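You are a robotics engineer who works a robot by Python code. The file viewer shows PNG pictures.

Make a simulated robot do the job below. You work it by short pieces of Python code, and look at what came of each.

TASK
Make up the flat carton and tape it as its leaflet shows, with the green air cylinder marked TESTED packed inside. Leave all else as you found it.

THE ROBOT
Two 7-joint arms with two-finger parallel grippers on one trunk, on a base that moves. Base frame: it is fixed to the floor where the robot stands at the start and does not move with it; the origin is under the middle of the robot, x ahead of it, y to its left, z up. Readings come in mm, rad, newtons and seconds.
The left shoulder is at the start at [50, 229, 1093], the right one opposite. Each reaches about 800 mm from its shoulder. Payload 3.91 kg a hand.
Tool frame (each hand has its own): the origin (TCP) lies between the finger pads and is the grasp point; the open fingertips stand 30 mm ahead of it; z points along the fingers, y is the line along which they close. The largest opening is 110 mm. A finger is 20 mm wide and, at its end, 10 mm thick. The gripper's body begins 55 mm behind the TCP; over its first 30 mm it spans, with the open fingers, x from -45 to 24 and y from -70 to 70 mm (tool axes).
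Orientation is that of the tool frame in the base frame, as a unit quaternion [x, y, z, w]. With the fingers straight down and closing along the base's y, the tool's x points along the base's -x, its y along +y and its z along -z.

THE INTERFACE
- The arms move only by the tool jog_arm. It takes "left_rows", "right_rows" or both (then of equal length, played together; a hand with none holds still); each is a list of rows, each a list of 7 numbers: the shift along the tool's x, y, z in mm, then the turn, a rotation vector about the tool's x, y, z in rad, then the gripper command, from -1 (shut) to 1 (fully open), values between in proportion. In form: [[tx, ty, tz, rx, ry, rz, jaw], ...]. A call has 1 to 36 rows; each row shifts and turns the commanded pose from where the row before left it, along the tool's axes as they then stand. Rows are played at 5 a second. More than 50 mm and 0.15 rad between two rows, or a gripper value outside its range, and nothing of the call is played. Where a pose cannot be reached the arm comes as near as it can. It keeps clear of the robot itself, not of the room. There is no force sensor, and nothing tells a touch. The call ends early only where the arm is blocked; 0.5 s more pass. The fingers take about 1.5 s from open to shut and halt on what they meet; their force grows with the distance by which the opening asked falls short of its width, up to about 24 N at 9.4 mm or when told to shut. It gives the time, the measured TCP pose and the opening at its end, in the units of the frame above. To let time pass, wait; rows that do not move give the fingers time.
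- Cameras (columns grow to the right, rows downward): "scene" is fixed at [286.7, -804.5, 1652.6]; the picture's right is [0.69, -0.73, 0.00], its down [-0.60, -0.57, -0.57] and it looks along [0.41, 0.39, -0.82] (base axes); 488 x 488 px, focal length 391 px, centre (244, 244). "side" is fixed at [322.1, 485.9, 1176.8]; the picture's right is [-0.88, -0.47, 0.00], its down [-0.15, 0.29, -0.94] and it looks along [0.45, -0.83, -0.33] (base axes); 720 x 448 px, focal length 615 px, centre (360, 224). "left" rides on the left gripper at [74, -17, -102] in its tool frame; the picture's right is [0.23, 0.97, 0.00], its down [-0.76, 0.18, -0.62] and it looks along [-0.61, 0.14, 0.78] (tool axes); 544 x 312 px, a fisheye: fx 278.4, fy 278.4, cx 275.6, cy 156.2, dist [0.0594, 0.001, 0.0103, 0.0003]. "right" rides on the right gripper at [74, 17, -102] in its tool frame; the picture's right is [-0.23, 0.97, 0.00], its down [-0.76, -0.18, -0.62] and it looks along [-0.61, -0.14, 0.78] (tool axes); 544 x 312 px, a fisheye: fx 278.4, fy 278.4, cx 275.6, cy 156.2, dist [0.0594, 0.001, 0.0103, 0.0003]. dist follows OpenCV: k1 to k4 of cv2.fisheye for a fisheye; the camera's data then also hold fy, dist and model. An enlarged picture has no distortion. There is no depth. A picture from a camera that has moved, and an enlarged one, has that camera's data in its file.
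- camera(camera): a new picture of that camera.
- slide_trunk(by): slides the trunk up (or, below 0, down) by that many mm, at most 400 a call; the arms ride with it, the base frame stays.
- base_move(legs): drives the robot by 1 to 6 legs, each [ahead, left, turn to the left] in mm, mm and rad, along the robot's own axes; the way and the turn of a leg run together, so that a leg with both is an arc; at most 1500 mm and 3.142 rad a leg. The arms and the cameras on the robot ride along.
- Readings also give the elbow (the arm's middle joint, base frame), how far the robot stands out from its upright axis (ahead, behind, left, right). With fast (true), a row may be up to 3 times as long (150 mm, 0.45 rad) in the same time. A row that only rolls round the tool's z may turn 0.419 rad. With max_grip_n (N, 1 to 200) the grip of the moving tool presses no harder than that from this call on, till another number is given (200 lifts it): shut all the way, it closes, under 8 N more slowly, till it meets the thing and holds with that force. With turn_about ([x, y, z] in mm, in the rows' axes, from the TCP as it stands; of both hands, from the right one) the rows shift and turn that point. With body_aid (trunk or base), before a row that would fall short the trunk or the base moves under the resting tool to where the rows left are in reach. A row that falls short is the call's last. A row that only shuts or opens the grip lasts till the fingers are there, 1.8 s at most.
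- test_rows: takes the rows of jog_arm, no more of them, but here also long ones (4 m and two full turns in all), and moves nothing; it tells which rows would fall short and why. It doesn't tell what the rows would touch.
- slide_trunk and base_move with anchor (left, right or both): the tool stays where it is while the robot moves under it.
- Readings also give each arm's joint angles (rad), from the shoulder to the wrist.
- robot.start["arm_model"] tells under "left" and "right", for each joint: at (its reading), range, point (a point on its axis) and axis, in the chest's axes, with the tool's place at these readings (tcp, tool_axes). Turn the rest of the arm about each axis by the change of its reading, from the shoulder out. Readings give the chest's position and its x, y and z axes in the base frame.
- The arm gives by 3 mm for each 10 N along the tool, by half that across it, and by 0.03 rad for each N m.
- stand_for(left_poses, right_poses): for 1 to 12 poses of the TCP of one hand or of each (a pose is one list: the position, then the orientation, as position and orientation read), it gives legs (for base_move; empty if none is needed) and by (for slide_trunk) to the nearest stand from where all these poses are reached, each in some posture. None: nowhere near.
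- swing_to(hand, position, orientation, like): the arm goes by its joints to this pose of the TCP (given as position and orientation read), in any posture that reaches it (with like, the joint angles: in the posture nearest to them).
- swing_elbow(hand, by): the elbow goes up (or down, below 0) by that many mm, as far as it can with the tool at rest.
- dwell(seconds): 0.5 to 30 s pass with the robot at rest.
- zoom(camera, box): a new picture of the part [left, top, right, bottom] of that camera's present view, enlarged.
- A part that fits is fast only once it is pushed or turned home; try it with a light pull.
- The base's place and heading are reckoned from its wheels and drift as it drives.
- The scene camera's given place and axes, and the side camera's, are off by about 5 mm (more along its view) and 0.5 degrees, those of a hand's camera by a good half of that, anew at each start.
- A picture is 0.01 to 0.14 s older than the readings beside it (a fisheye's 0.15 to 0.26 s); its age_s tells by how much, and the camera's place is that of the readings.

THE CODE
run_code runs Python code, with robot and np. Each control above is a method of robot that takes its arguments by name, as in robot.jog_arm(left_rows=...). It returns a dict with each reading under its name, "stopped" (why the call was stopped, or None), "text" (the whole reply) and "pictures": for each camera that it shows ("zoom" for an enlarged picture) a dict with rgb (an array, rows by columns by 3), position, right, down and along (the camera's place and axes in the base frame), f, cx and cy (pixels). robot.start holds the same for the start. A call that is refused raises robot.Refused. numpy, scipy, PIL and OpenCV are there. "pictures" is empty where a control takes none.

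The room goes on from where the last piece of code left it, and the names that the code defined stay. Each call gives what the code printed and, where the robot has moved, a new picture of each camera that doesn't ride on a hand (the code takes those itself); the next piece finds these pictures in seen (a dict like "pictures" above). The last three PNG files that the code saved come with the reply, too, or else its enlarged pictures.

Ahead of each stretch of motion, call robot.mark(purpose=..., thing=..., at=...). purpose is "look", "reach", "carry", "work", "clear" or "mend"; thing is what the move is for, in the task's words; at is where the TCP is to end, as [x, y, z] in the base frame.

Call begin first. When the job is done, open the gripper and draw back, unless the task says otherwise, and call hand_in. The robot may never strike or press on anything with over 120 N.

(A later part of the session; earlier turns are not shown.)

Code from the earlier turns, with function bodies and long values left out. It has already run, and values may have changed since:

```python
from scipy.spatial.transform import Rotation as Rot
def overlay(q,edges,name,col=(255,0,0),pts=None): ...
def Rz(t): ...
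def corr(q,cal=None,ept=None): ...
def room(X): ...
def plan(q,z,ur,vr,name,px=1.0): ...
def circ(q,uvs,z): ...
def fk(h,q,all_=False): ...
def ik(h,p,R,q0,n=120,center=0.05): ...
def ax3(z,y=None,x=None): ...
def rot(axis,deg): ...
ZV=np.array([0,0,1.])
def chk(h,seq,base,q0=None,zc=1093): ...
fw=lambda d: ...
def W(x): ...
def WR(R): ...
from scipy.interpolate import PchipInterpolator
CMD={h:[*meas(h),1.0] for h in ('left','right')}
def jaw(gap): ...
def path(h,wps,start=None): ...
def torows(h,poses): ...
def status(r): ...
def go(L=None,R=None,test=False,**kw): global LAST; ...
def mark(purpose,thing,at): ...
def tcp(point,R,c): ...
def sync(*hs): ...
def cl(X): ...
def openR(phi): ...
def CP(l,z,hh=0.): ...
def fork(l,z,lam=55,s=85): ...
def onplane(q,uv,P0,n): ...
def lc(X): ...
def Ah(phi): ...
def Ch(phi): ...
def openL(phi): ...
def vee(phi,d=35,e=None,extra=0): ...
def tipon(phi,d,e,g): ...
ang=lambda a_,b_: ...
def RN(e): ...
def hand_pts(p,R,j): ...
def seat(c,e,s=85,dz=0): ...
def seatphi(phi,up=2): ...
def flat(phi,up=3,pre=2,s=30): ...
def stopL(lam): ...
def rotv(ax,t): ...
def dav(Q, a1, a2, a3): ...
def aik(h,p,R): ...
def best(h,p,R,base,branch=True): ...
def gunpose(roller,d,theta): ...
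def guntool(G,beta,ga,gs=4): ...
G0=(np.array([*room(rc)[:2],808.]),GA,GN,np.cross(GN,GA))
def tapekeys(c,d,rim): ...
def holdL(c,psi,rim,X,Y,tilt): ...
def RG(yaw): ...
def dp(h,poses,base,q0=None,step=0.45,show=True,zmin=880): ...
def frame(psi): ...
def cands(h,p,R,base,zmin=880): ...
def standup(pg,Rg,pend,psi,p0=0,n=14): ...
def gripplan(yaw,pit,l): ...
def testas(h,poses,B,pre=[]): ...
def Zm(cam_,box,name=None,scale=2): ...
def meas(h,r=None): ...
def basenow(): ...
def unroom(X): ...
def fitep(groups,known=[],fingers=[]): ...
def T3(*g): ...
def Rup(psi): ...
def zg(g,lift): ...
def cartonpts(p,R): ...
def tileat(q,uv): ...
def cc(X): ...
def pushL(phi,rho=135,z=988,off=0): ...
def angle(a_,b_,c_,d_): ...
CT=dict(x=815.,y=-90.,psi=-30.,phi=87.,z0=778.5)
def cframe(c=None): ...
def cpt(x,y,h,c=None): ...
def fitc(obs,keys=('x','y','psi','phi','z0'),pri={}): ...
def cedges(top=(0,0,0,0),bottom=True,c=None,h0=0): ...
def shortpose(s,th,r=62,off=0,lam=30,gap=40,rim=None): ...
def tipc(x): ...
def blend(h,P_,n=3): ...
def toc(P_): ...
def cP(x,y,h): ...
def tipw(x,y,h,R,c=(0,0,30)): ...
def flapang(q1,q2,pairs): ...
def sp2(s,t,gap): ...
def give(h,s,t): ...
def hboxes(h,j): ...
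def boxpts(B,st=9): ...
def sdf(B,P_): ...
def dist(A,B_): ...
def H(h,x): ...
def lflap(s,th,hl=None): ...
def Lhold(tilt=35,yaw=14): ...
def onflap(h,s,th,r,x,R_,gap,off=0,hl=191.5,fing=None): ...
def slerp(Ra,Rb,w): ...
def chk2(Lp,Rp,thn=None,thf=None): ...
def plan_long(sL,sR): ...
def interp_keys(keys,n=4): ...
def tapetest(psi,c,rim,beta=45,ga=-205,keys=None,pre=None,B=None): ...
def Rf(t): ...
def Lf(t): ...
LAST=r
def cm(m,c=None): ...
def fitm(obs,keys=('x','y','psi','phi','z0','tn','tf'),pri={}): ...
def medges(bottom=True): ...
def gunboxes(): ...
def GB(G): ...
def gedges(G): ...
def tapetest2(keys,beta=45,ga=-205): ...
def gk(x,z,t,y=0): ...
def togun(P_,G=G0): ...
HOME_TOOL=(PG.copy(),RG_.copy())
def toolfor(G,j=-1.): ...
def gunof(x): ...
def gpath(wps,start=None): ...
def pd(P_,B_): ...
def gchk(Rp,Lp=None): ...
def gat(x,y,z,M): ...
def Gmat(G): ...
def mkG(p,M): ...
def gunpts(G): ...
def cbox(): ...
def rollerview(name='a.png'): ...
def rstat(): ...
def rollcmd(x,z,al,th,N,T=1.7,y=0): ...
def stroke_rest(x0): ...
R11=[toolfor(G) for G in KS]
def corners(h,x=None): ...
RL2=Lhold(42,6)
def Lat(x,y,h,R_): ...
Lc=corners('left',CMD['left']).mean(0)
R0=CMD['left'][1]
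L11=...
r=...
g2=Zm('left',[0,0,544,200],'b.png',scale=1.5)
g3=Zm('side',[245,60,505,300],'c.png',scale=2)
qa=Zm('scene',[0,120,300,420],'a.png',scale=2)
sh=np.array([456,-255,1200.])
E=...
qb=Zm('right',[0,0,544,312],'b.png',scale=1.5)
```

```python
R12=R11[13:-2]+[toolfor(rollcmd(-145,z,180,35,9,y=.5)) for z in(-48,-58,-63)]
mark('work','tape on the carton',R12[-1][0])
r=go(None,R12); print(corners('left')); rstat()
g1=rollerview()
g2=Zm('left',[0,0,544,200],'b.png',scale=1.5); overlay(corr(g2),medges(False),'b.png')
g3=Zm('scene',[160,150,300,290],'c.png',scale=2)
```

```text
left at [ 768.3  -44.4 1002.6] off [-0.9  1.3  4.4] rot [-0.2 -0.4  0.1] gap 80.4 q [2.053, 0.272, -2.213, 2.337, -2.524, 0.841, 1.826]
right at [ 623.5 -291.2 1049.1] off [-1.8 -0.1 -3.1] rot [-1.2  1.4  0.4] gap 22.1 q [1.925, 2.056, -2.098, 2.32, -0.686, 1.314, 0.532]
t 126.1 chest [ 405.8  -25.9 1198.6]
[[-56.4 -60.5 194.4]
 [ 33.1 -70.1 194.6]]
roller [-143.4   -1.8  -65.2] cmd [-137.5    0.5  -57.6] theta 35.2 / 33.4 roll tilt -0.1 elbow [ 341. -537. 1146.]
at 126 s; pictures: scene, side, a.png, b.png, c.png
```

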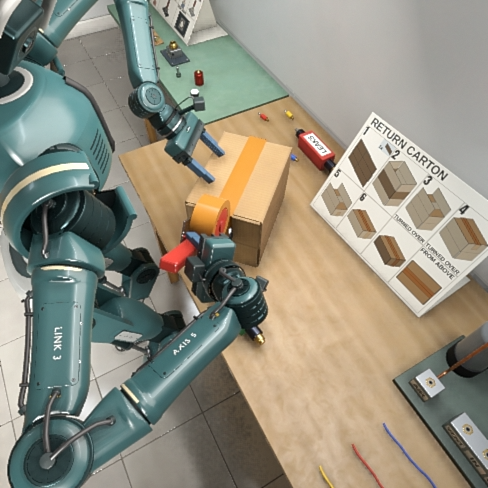

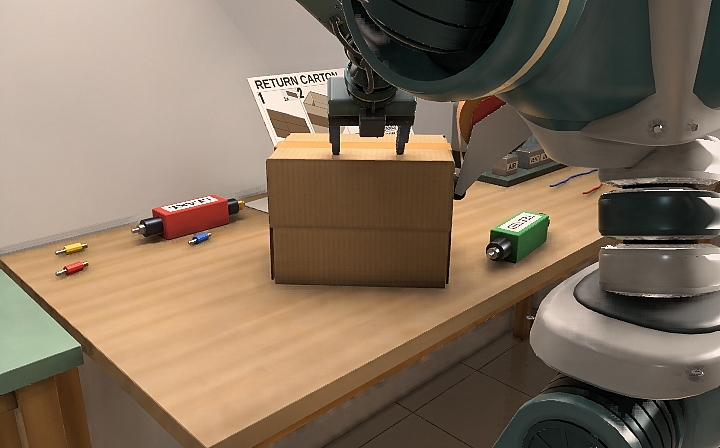

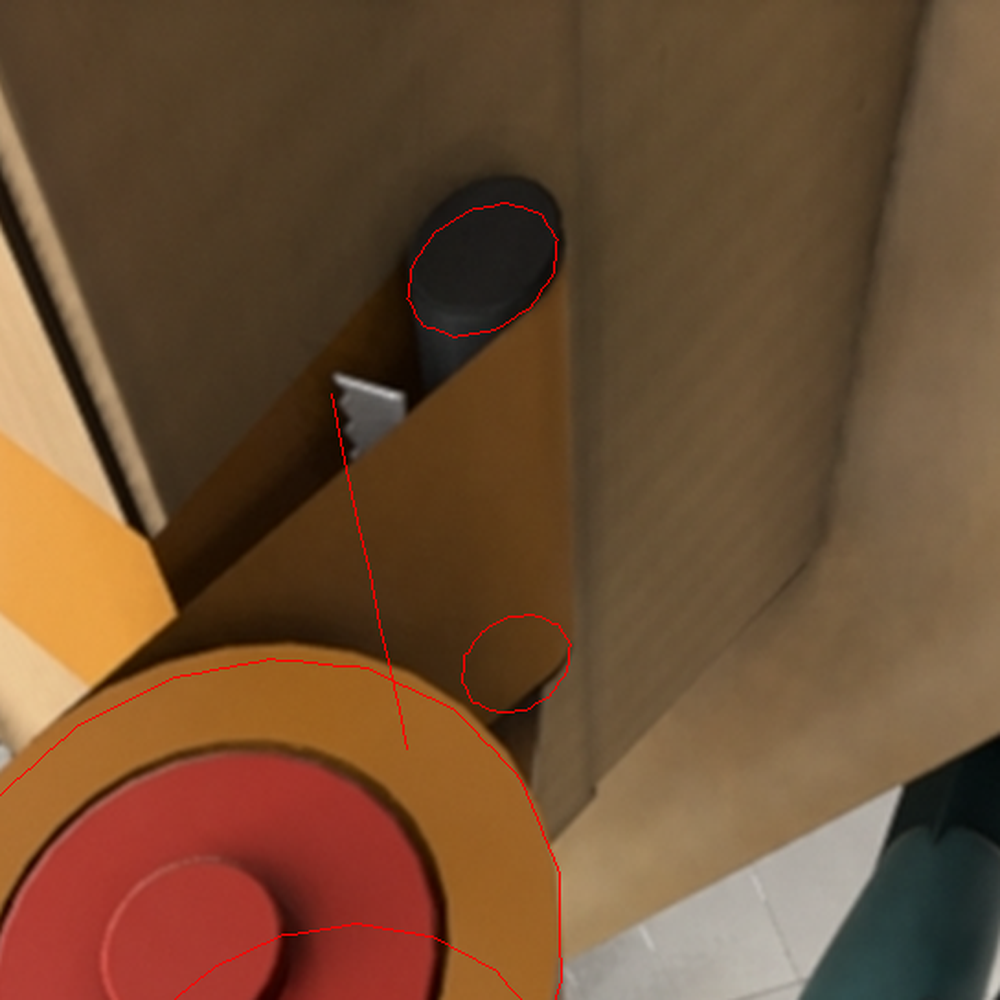

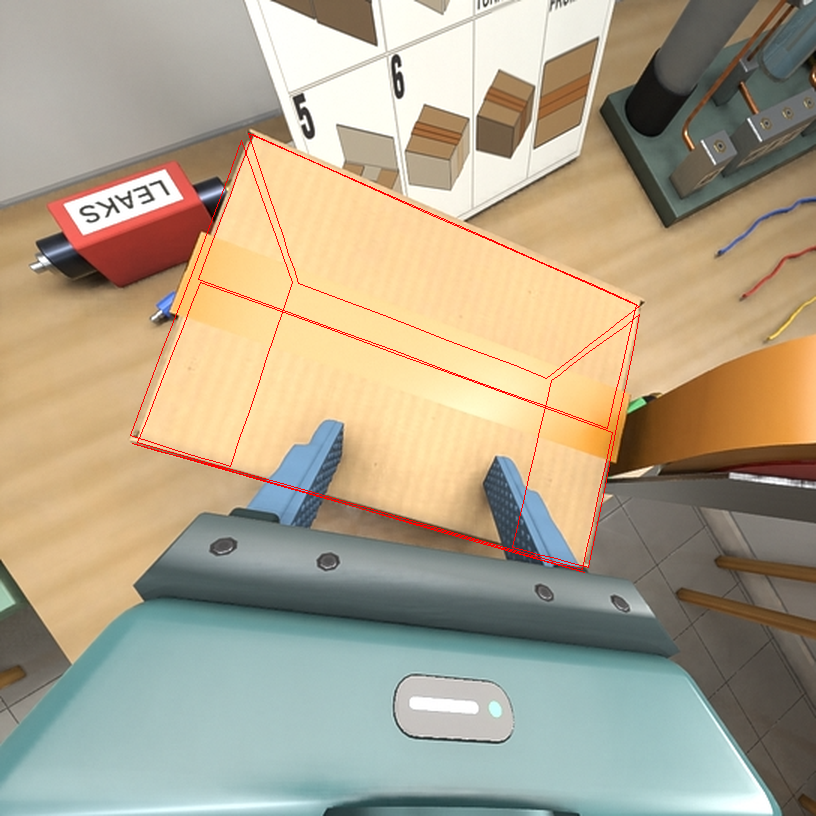

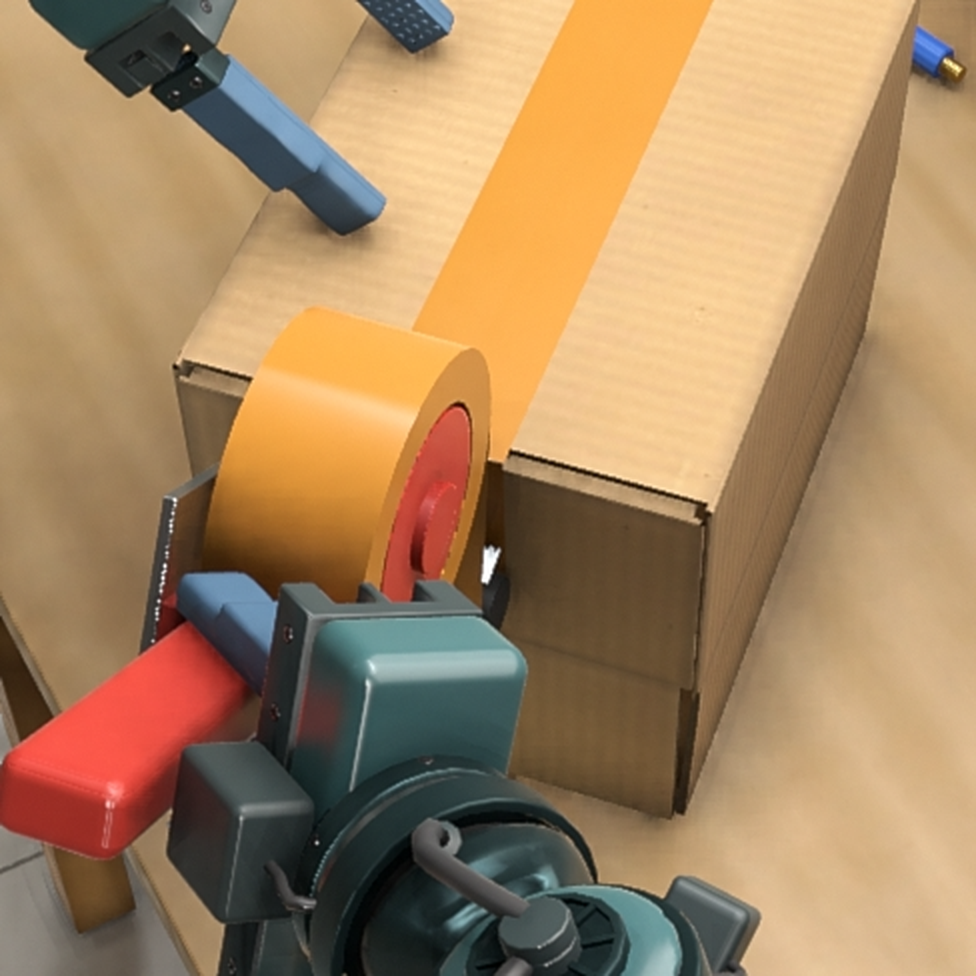

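```python
R13=gpath([(gk(-137.5,-59,45,.5),2),(gk(-138,-60,55,.5),3)])
mark('work','tape on the carton',R13[-1][0])
r=go(None,R13); rstat()
g1=rollerview()
g2=Zm('side',[430,130,510,210],'b.png',scale=1.5)
g3=Zm('scene',[160,150,300,290],'c.png',scale=2)
```

```text
left at [ 769.5  -43.4 1001.3] off [0.4 2.3 3.1] rot [-0.1 -0.6  0.6] gap 79.7 q [2.053, 0.276, -2.217, 2.335, -2.525, 0.841, 1.824]
right at [ 668.1 -254.1 1095.3] off [-2.1 -3.3  1.1] rot [-1.4  1.8  0.8] gap 22.5 q [1.941, 1.656, -1.887, 2.297, -0.681, 1.29, 1.131]
t 127.5 chest [ 405.3  -26.  1198.6]
roller [-149.2   -0.   -62.1] cmd [-138.     0.5  -60. ] theta 57.3 / 55.0 roll tilt -0.1 elbow [ 452. -564. 1188.]
at 128 s; pictures: scene, side, a.png, b.png, c.png
```

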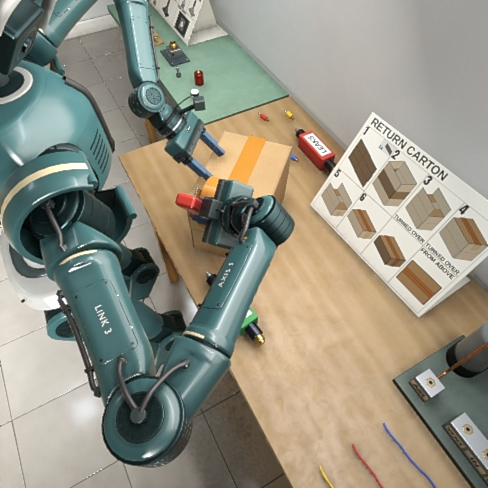

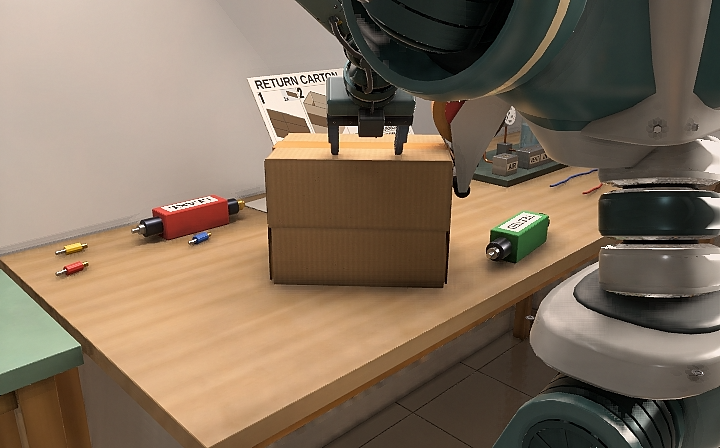

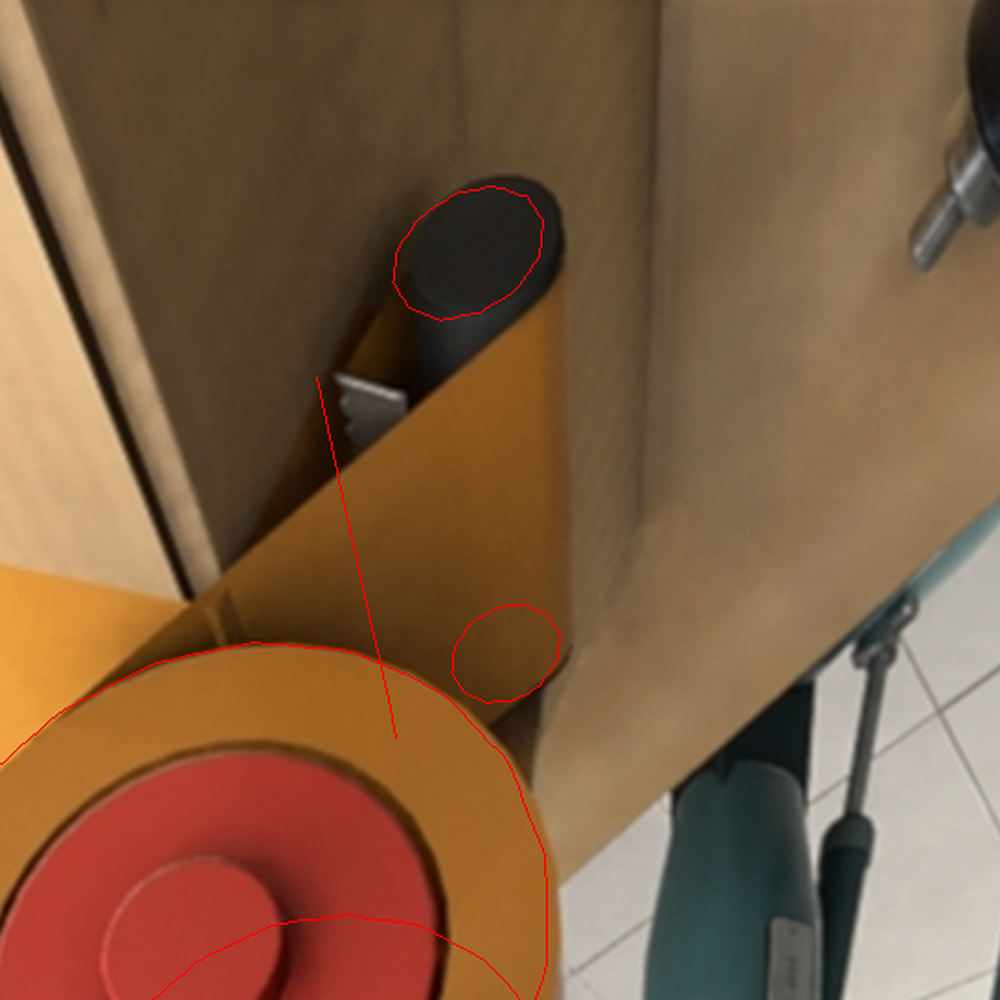

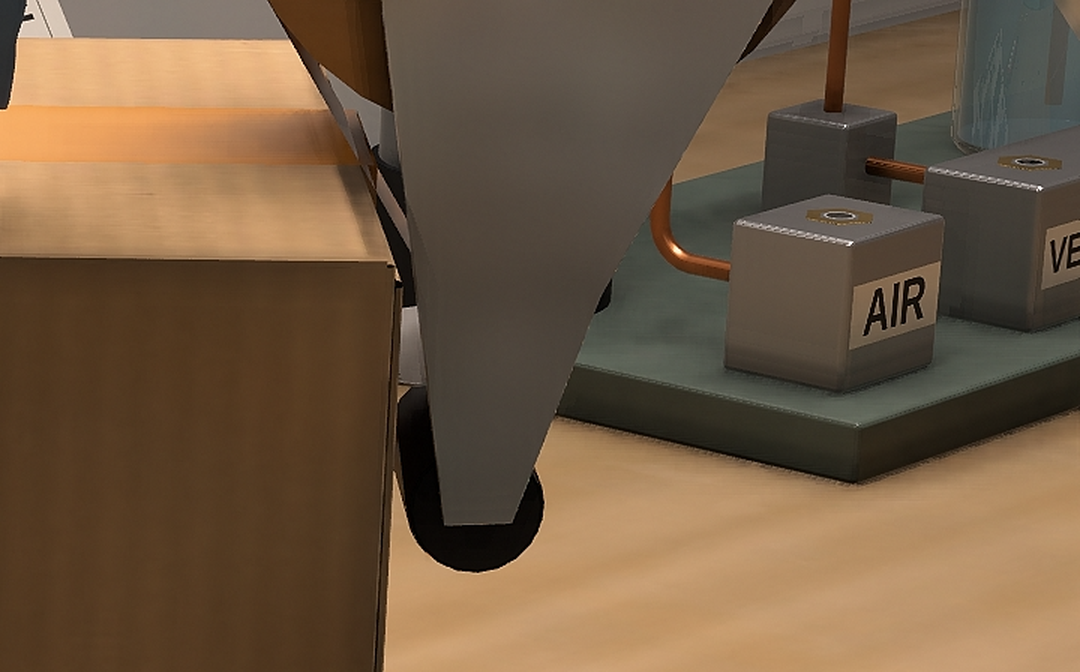

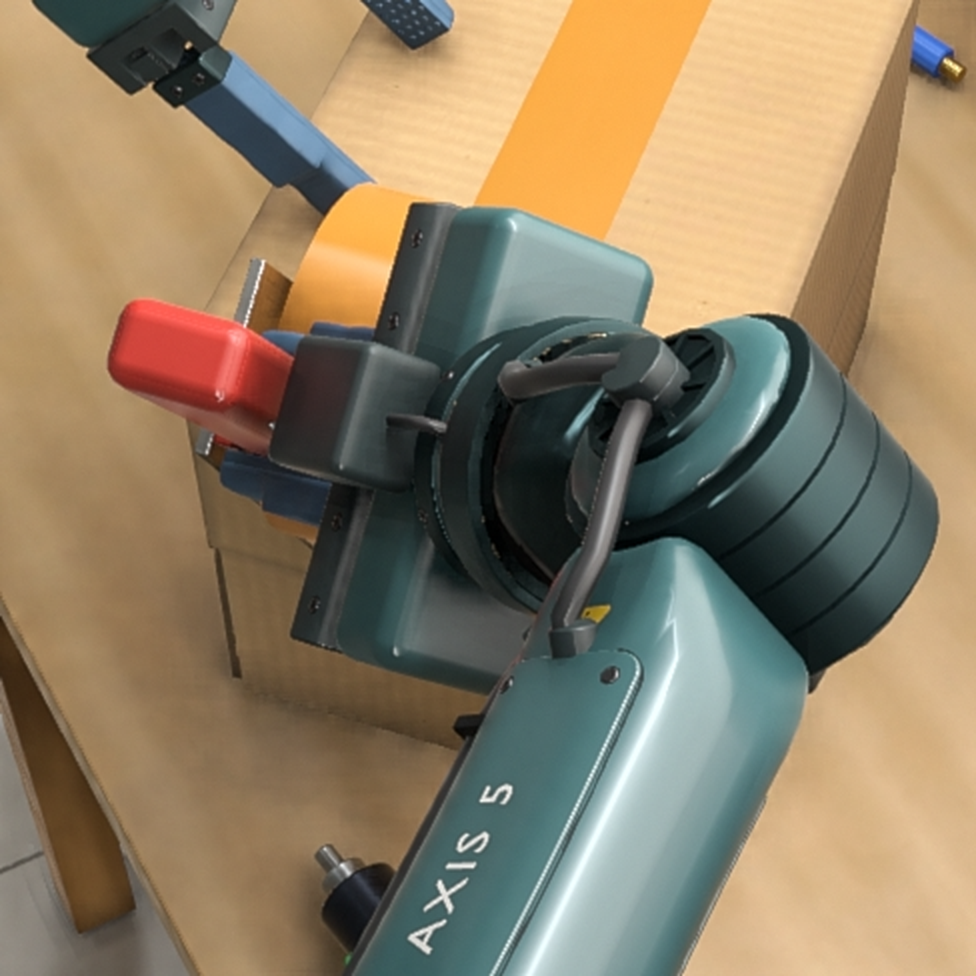

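```python
R14=gpath([(gk(-152,-61,54,.5),2),(gk(-190,-58,47,25),3)])
mark('clear','tape gun',R14[-1][0])
r=go(None,R14); rstat()
g1=Zm('right',[0,0,544,2],'a.png',scale=1.5)
g2=Zm('left',[0,0,544,200],'b.png',scale=1.5); overlay(corr(g2),medges(False),'b.png')
g3=Zm('scene',[160,150,300,290],'c.png',scale=2)
```

```text
left at [ 769.6  -43.5 1001.3] off [0.4 2.2 3.1] rot [-0.2 -0.5  0.5] gap 79.8 q [2.047, 0.272, -2.217, 2.335, -2.529, 0.845, 1.827]
right at [ 632.5 -317.3 1082.2] off [ 2.8  2.8 -0.3] rot [-0.4  0.   0.2] gap 21.9 q [1.962, 1.991, -1.92, 2.267, -0.681, 1.487, 0.831]
t 129.0 chest [ 406.7  -26.6 1199.6]
roller [-186.8   25.2  -58.8] cmd [-190.   25.  -58.] theta 47.2 / 47.0 roll tilt 0.2 elbow [ 359. -546. 1150.]
at 129 s; pictures: scene, side, a.png, b.png, c.png
```

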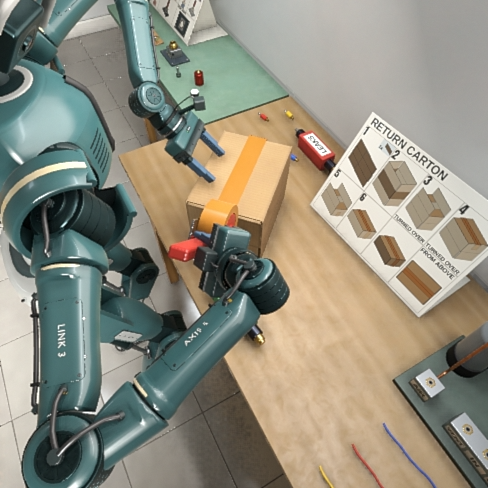

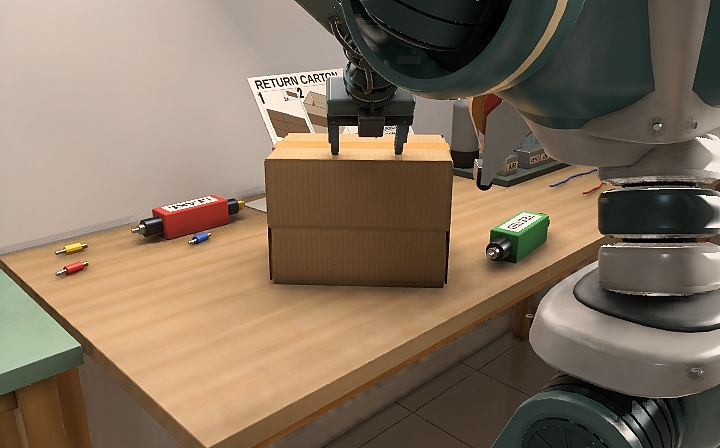

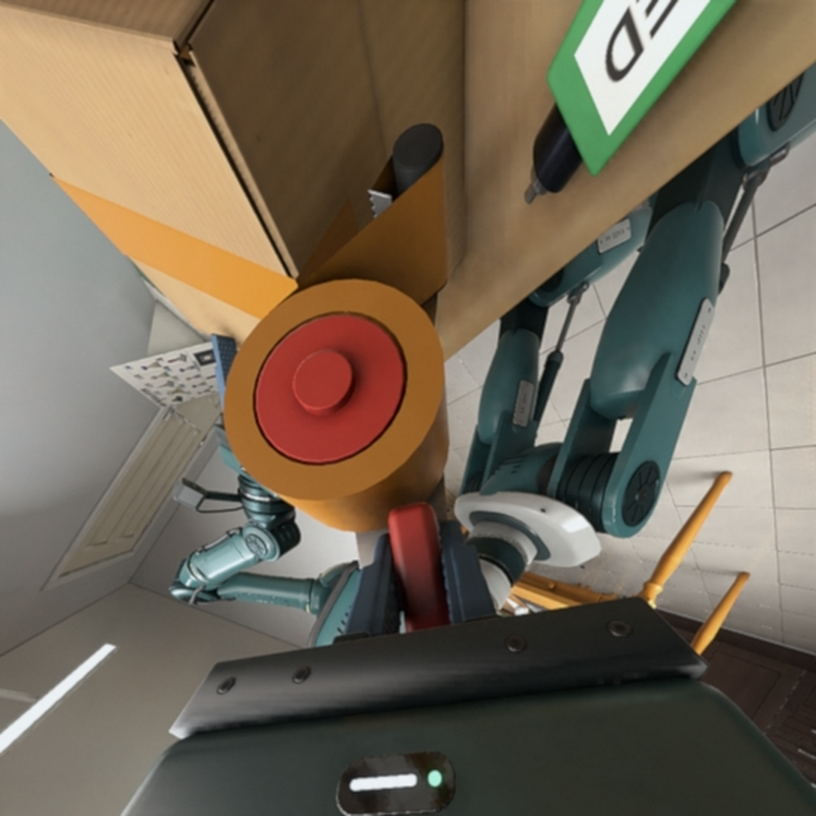

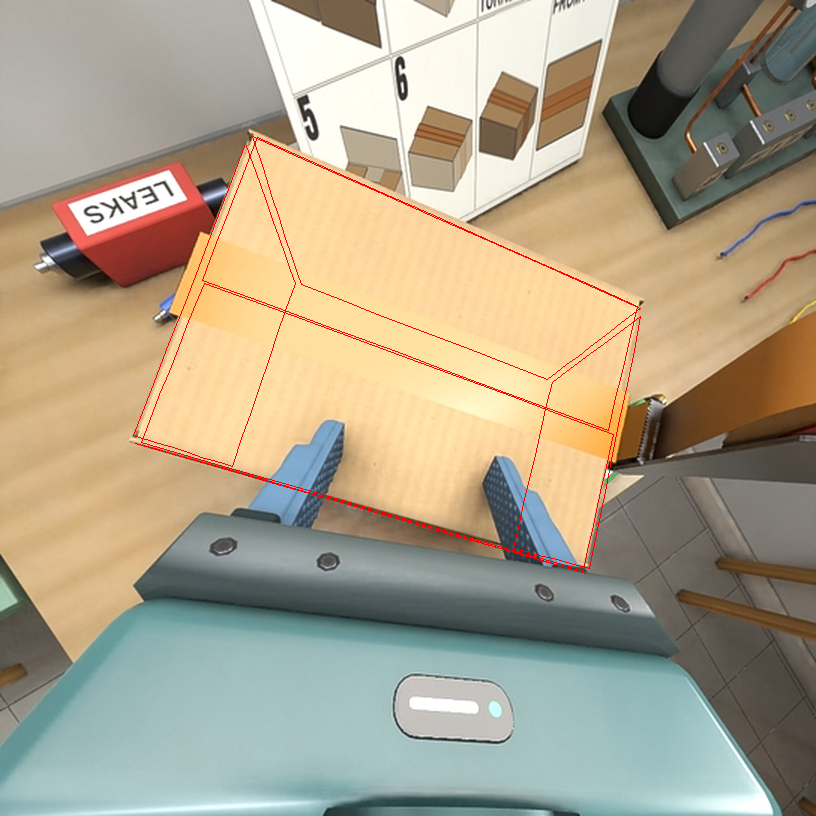

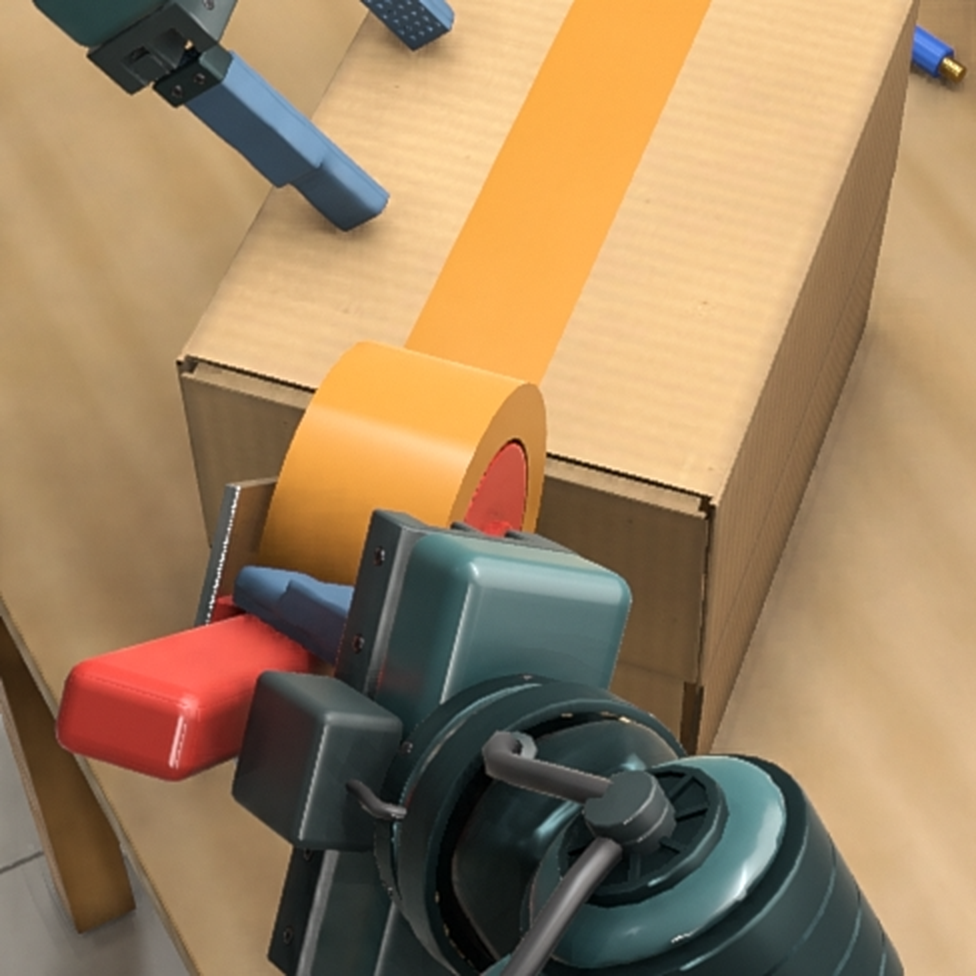

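```python
def cylbox(c=(681,-325),ax=(0.14,-0.99)):
    a_=np.array([*ax,0.]); a_/=np.linalg.norm(a_); return (np.array([*c,804.]),np.stack([a_,np.cross(ZV,a_),ZV],1),np.array([[(-65,65),(-24,24),(-24,24)],[(-118,105),(-16,16),(-16,16)]],float))
Gh=gunof((HOME_TOOL[0]+[-1,0,-0.5],HOME_TOOL[1])); Mh=Gmat(Gh); Gs=gunof(CMD['right']); Ms=Gmat(Gs)
print(np.degrees(Rot.from_matrix(Ms.T@Mh).magnitude()))
wps=[(mkG(gk(-200,-58,0,100)[0],slerp(Ms,Mh,.25)),4),(mkG(gk(-150,-75,0,195)[0],slerp(Ms,Mh,.65)),6),(mkG(Gh[0]+[-4,-4,42],Mh),6),(mkG(Gh[0]+[0,0,8],Mh),2),(Gh,2)]
R15=gpath(wps)
for i,x in enumerate(R15):
    P_=gunpts(gunof(x)); print(i,np.round(x[0]),'carton %.0f cyl %.0f zmin %.0f'%(pd(P_,cbox()),pd(P_,cylbox()),P_[:,2].min()),'handle end',np.round(gunof(x)[0]-295*gunof(x)[1]-35*gunof(x)[2]))
r=go(None,R15,test=True)
```

```text
117.8036400533098
0 [ 627. -343. 1075.] carton 49 cyl 75 zmin 901 handle end [ 567. -383. 1141.]
1 [ 627. -366. 1066.] carton 52 cyl 72 zmin 899 handle end [ 564. -410. 1126.]
2 [ 630. -387. 1056.] carton 53 cyl 71 zmin 897 handle end [ 564. -435. 1110.]
3 [ 635. -405. 1045.] carton 55 cyl 73 zmin 895 handle end [ 567. -457. 1093.]
4 [ 644. -422. 1033.] carton 55 cyl 77 zmin 892 handle end [ 575. -479. 1073.]
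5 [ 656. -439. 1018.] carton 55 cyl 84 zmin 889 handle end [ 588. -501. 1051.]
6 [ 673. -455. 1003.] carton 57 cyl 90 zmin 884 handle end [ 606. -522. 1029.]
7 [ 691. -470.  987.] carton 64 cyl 90 zmin 880 handle end [ 628. -541. 1006.]
8 [ 711. -483.  970.] carton 73 cyl 91 zmin 875 handle end [ 652. -559.  983.]
9 [ 732. -493.  954.] carton 82 cyl 95 zmin 870 handle end [ 677. -573.  962.]
10 [ 753. -499.  940.] carton 89 cyl 100 zmin 865 handle end [ 703. -583.  943.]
11 [ 777. -503.  924.] carton 97 cyl 90 zmin 858 handle end [ 733. -590.  923.]
12 [ 801. -505.  908.] carton 101 cyl 76 zmin 851 handle end [ 764. -595.  904.]
13 [ 825. -507.  892.] carton 106 cyl 72 zmin 843 handle end [ 794. -599.  885.]
14 [ 847. -508.  876.] carton 112 cyl 76 zmin 833 handle end [ 823. -603.  867.]
15 [ 864. -510.  859.] carton 118 cyl 87 zmin 821 handle end [ 847. -606.  849.]
16 [ 867. -507.  841.] carton 117 cyl 90 zmin 803 handle end [ 850. -603.  831.]
17 [ 868. -506.  825.] carton 116 cyl 91 zmin 787 handle end [ 851. -602.  815.]
18 [ 868. -506.  820.] carton 116 cyl 91 zmin 782 handle end [ 851. -602.  810.]
19 [ 868. -506.  817.] carton 116 cyl 91 zmin 779 handle end [ 851. -602.  807.]
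right_rows 20 max step 29.3 0.137
every row is in reach
at 129 s; pictures: scene, side
```

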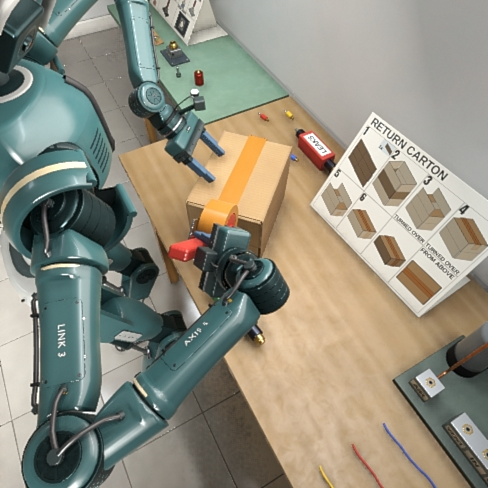

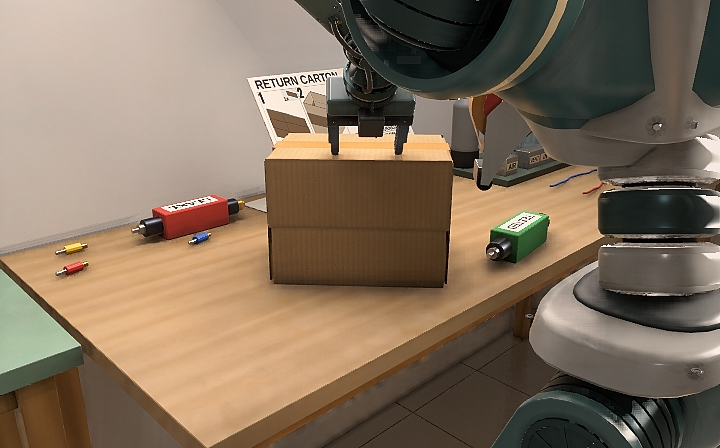

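```python
mark('carry','tape gun',R15[-1][0])
r=go(None,R15)
dz=meas('right')[0]-HOME_TOOL[0]; print('from home',dz)
if not r.get('stopped') and dz[2]<3.5:
    mark('clear','tape gun',CMD['right'][0])
    r=go(None,[(CMD['right'][0],CMD['right'][1],jaw(50))])
g1=Zm('right',[0,0,544,200],'a.png',scale=1.5); overlay(corr(g1),gedges(G0),'a.png')
g3=Zm('scene',[170,130,330,290],'c.png',scale=2); overlay(corr(g3),medges(),'c.png')
```

```text
left at [ 769.8  -43.8 1001.3] off [0.6 1.9 3.1] rot [-0.2 -0.5  0.4] gap 79.8 q [2.047, 0.274, -2.215, 2.335, -2.527, 0.845, 1.826]
right at [ 871.  -504.7  817.5] off [2.9 0.9 0.2] rot [ 0.2 -0.2  0.5] gap 21.9 q [1.134, 0.941, -1.974, 0.534, -0.26, 1.389, -2.241]
t 133.3 chest [ 406.3  -24.5 1200.6]
from home [ 1.9  0.9 -0.3]
left at [ 769.8  -43.8 1001.3] off [0.6 1.9 3.1] rot [-0.2 -0.5  0.4] gap 79.8 q [2.047, 0.274, -2.215, 2.335, -2.529, 0.846, 1.826]
right at [ 870.7 -504.7  817.7] off [2.6 0.9 0.4] rot [ 0.  -0.3  0.4] gap 50.0 q [1.134, 0.942, -1.974, 0.539, -0.262, 1.386, -2.239]
t 134.2 chest [ 406.1  -24.5 1200.6]
at 134 s; pictures: scene, side, a.png, c.png
```

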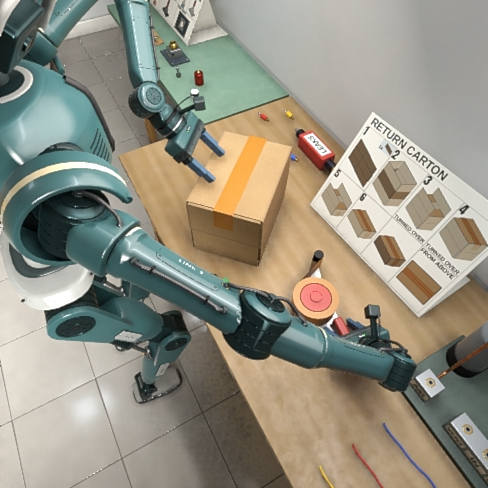

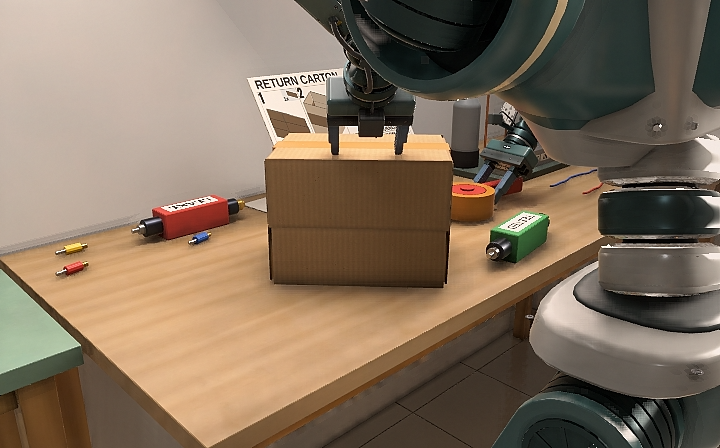

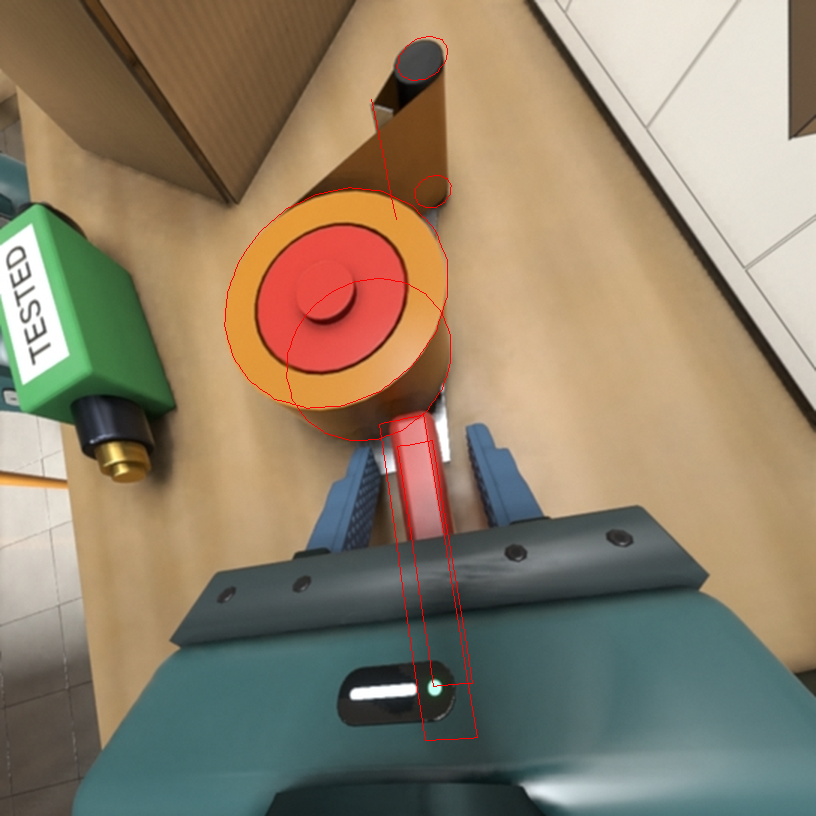

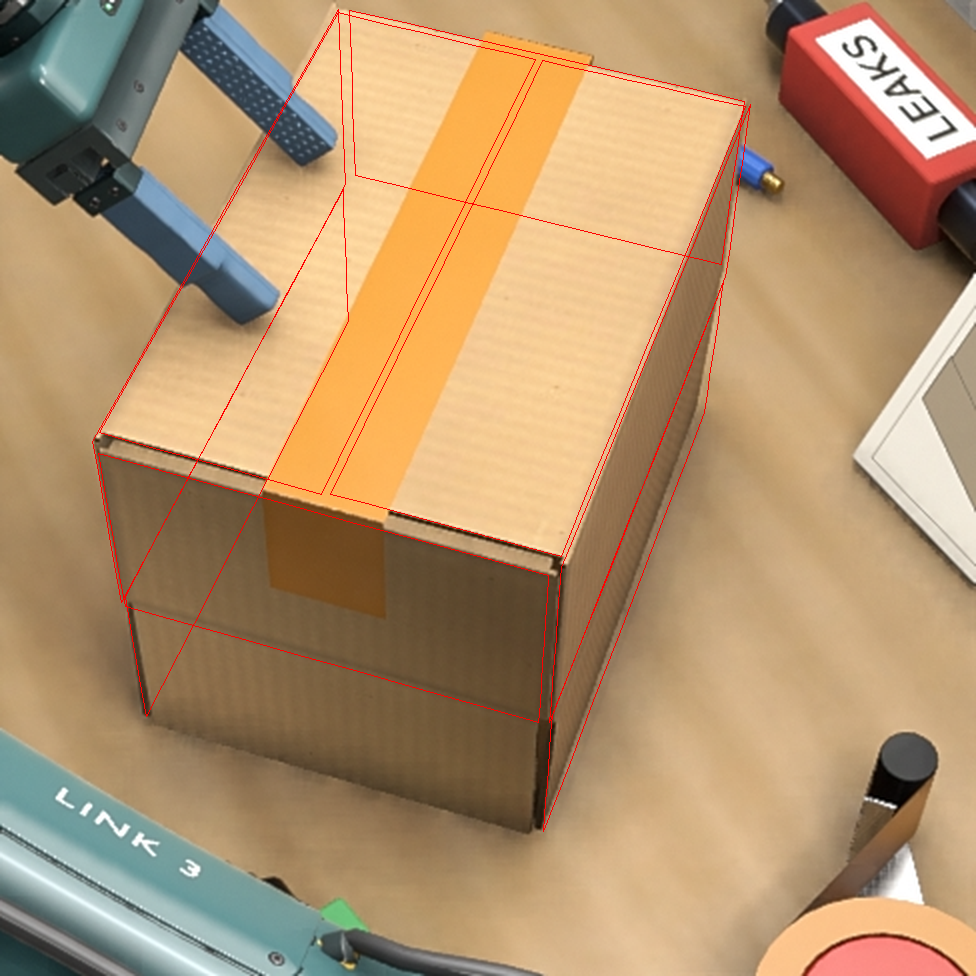

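```python
O,Xh,Yh=cframe()
for uv in((270,586),(385,618)): print('tail corner',toc(onplane(g3,uv,cP(-131.5,0,100),Xh))-[0,0,193.7])
CT['x']+=1.3*Xh[0]; CT['y']+=1.3*Xh[1]
HC=135.
def sq(s,C,psi,rho,t,cam=1,dl=0.,gap=70):
    """squeeze pose. C: axis point; rho: roll (top toward far +); t: tilt toward the carton's first 'up'; cam=+1 camera on that side"""
    X,Y=frame(psi); r_=np.radians(rho); U=ZV*np.cos(r_)+Y*np.sin(r_); t_=np.radians(t)
    z=-s*X*np.cos(t_)-U*np.sin(t_); xu=-s*X*np.sin(t_)+U*np.cos(t_); R_=ax3(z,x=cam*xu)
    e=np.clip(t/6.,-1,1)*10
    return np.array(C,float)+s*(133.25-dl)*X+e*U-e*xu-30*z,R_,jaw(gap)
def flipseq(keys,cam,n=3,dl=0):
    T=np.arange(len(keys)); f_=PchipInterpolator(T,np.array(keys,float)); V=f_(np.linspace(0,T[-1],n*T[-1]+1))
    return [[sq(s,v[:3],v[3],v[4],v[5],cam,dl) for v in V] for s in(1,-1)],V
BASE=basenow(); C0=(CT['x'],CT['y'],CT['z0']+HC); ZE=779.5+193.7-HC
import itertools,time
t0=time.time()
for zc in(1100,1150,1200):
  for var in('A','B'):
    for psf,(uf,vf) in((-15,(800,-30)),(-30,(790,-50))):
        if var=='A': keys=[(*C0,-48.2,0,62),(uf+10,vf-20,975,psf-12,10,25),(uf,vf,1000,psf,60,-15),(uf,vf,985,psf,120,-30),(uf,-60,900,-30,170,-38),(800,-70,ZE,-33,180,-42)]; cam=1
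        else: keys=[(*C0,-48.2,0,62),(uf+10,vf-20,975,psf-12,-15,45),(uf,vf,1000,psf,-70,25),(uf,vf,985,psf,-125,0),(uf,-60,900,-30,-172,-25),(800,-70,ZE,-33,-180,-42)]; cam=-1
        (PL,PR),V=flipseq(keys,cam)
        print(zc,var,psf,round(dp('left',PL,(*BASE[:3],zc),show=False),2),round(dp('right',PR,(*BASE[:3],zc),show=False),2))
print(time.time()-t0)
```

```text
tail corner [-131.5  -23.7  -61.4]
tail corner [-131.5   24.2  -60.5]
1100 A -15 0.48 -1
1100 A -30 0.17 -1
1100 B -15 0.42 -1
1100 B -30 0.36 -1
1150 A -15 0.48 -1
1150 A -30 0.18 -1
1150 B -15 0.48 -1
1150 B -30 0.35 -1
1200 A -15 0.43 -1
1200 A -30 0.14 -1
1200 B -15 0.43 -1
1200 B -30 0.31 -1
3.693453311920166
at 134 s; pictures: none, as the robot has not moved
```

```python
psf,uf,vf=-15,800,-30
keys=[(*C0,-48.2,0,62),(uf+10,vf-20,975,psf-12,10,25),(uf,vf,1000,psf,60,-15),(uf,vf,985,psf,120,-30),(uf,-60,900,-30,170,-38),(800,-70,ZE,-33,180,-42)]
(PL,PR),V=flipseq(keys,1)
for zc in (1200,):
    for x in PR:
        c=cands('right',x[0],x[1],(*BASE[:3],zc)); w=x[0]-190*x[1][:,2]
        if c is None: print(np.round(w),'none',round(np.linalg.norm(w-[457,-255,zc]))); continue
        i=c[2].argmax(); print(np.round(w),round(np.linalg.norm(w-[457,-255,zc])),c[0][i].round(2).tolist(),np.round(c[1][i]),round(c[2][i],2))
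```

```text
[ 648. -257. 1114.] none 210
[ 644. -295. 1111.] none 211
[ 655. -331. 1096.] 237 [-0.7, 2.47, -0.14, 2.49, 1.83, 0.55, 2.88] [ 632. -449. 1372.] 0.03
[ 672. -358. 1067.] 272 [-0.73, 1.98, -0.0, 2.36, 0.97, 0.33, -2.77] [ 558. -540. 1278.] 0.16
[ 690. -373. 1024.] 314 [1.01, 1.46, -1.67, 2.2, 0.13, 0.48, -1.93] [ 506. -561. 1170.] 0.31
[ 688. -368.  984.] 336 [1.33, 1.35, -2.14, 2.11, 0.64, 0.73, -2.13] [ 542. -554. 1169.] 0.4
[ 662. -354.  971.] 322 [1.18, 1.34, -2.07, 2.17, 0.9, 0.76, -2.08] [ 537. -553. 1158.] 0.35
[ 635. -340.  983.] 293 [1.31, 1.36, -2.25, 2.28, 1.2, 0.72, -2.06] [ 534. -555. 1167.] 0.23
[ 620. -329. 1010.] 261 [1.37, 1.42, -2.27, 2.4, 1.51, 0.56, -2.01] [ 519. -559. 1175.] 0.12
[ 622. -323. 1041.] 239 [-1.03, 2.47, -0.08, 2.48, 1.91, 1.17, -1.65] [ 678. -448. 1308.] 0.04
[ 623. -318. 1058.] none 227
[ 621. -316. 1053.] 229 [-0.99, 2.51, -0.09, 2.51, 2.13, 0.9, -1.09] [ 679. -439. 1321.] 0.0
[ 623. -319. 1035.] 242 [-1.06, 2.48, -0.05, 2.46, 2.14, 0.82, -0.92] [ 683. -446. 1302.] 0.05
[ 628. -322. 1019.] 258 [0.55, 1.43, -1.36, 2.41, -2.73, 0.32, -2.73] [ 497. -560. 1149.] 0.1
[ 632. -324. 1003.] 272 [0.42, 1.39, -1.25, 2.35, -2.6, 0.32, -2.83] [ 497. -557. 1136.] 0.16
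[ 635. -324.  988.] 285 [-0.41, 1.05, -0.29, 2.31, -2.15, 0.62, 2.76] [ 415. -522. 1046.] 0.21
at 134 s; pictures: none, as the robot has not moved
```

```python
def handseq(s,ck,ts,ph,cam,n=3,dl=0,gap=56):
    T=np.arange(len(ck)); tt=np.linspace(0,T[-1],n*T[-1]+1)
    V=PchipInterpolator(T,np.array(ck,float))(tt); t_=PchipInterpolator(T,np.array(ts,float))(tt)
    return [sq(s,v[:3],v[3],v[4]+ph,t,cam,dl,gap) for v,t in zip(V,t_)]
def ckeys(dirn,psf,uf,vf,zf,pe,ue,ve):
    return [(*C0,-48.2,0),((C0[0]+uf)/2,(C0[1]+vf)/2,(zf+960)/2,(psf-48.2)/2,dirn*15),(uf,vf,zf,psf,dirn*65),(uf,vf,zf-25,psf,dirn*120),((uf+ue)/2,(vf+ve)/2,895,(psf+pe)/2,dirn*170),(ue,ve,ZE,pe,dirn*180)]
res=[]
t0=time.time()
for dirn in(1,-1):
    ck=ckeys(dirn,-25,830,-50,985,-30,815,-65)
    for h,s in(('left',1),('right',-1)):
        out=[]
        for cam in(1,-1):
            for ph in((-50,-25,0) if s>0 else (0,25,50)):
                for ts in((55,25,-10,-30,-38,-42),(50,40,25,5,-25,-42),(50,30,10,-10,-30,-42)):
                    out.append((round(dp(h,handseq(s,ck,ts,ph,cam),(*BASE[:3],1200),show=False),2),cam,ph,ts))
        out.sort(reverse=True); print(dirn,h,out[:5])
print(time.time()-t0)
```

```text
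1 left [(np.float64(0.34), 1, -50, (50, 30, 10, -10, -30, -42)), (np.float64(0.3), 1, -50, (55, 25, -10, -30, -38, -42)), (np.float64(0.29), 1, -25, (55, 25, -10, -30, -38, -42)), (np.float64(0.28), 1, -25, (50, 30, 10, -10, -30, -42)), (np.float64(0.17), 1, -50, (50, 40, 25, 5, -25, -42))]
1 right [(np.float64(0.38), 1, 50, (50, 40, 25, 5, -25, -42)), (np.float64(0.33), 1, 50, (50, 30, 10, -10, -30, -42)), (np.float64(0.12), 1, 25, (50, 40, 25, 5, -25, -42)), (np.float64(0.12), 1, 25, (50, 30, 10, -10, -30, -42)), (np.float64(0.09), 1, 50, (55, 25, -10, -30, -38, -42))]
-1 left [(np.float64(0.34), -1, -50, (50, 30, 10, -10, -30, -42)), (np.float64(0.32), -1, -25, (50, 40, 25, 5, -25, -42)), (np.float64(0.28), -1, -25, (50, 30, 10, -10, -30, -42)), (np.float64(0.27), -1, -50, (50, 40, 25, 5, -25, -42)), (np.float64(0.15), -1, -50, (55, 25, -10, -30, -38, -42))]
-1 right [(np.float64(0.21), -1, 50, (50, 30, 10, -10, -30, -42)), (np.float64(0.19), -1, 50, (55, 25, -10, -30, -38, -42)), (np.float64(0.06), -1, 25, (50, 30, 10, -10, -30, -42)), (np.float64(0.05), -1, 25, (55, 25, -10, -30, -38, -42)), (np.float64(0.0), -1, 25, (50, 40, 25, 5, -25, -42))]
15.09017825126648
at 134 s; pictures: none, as the robot has not moved
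```

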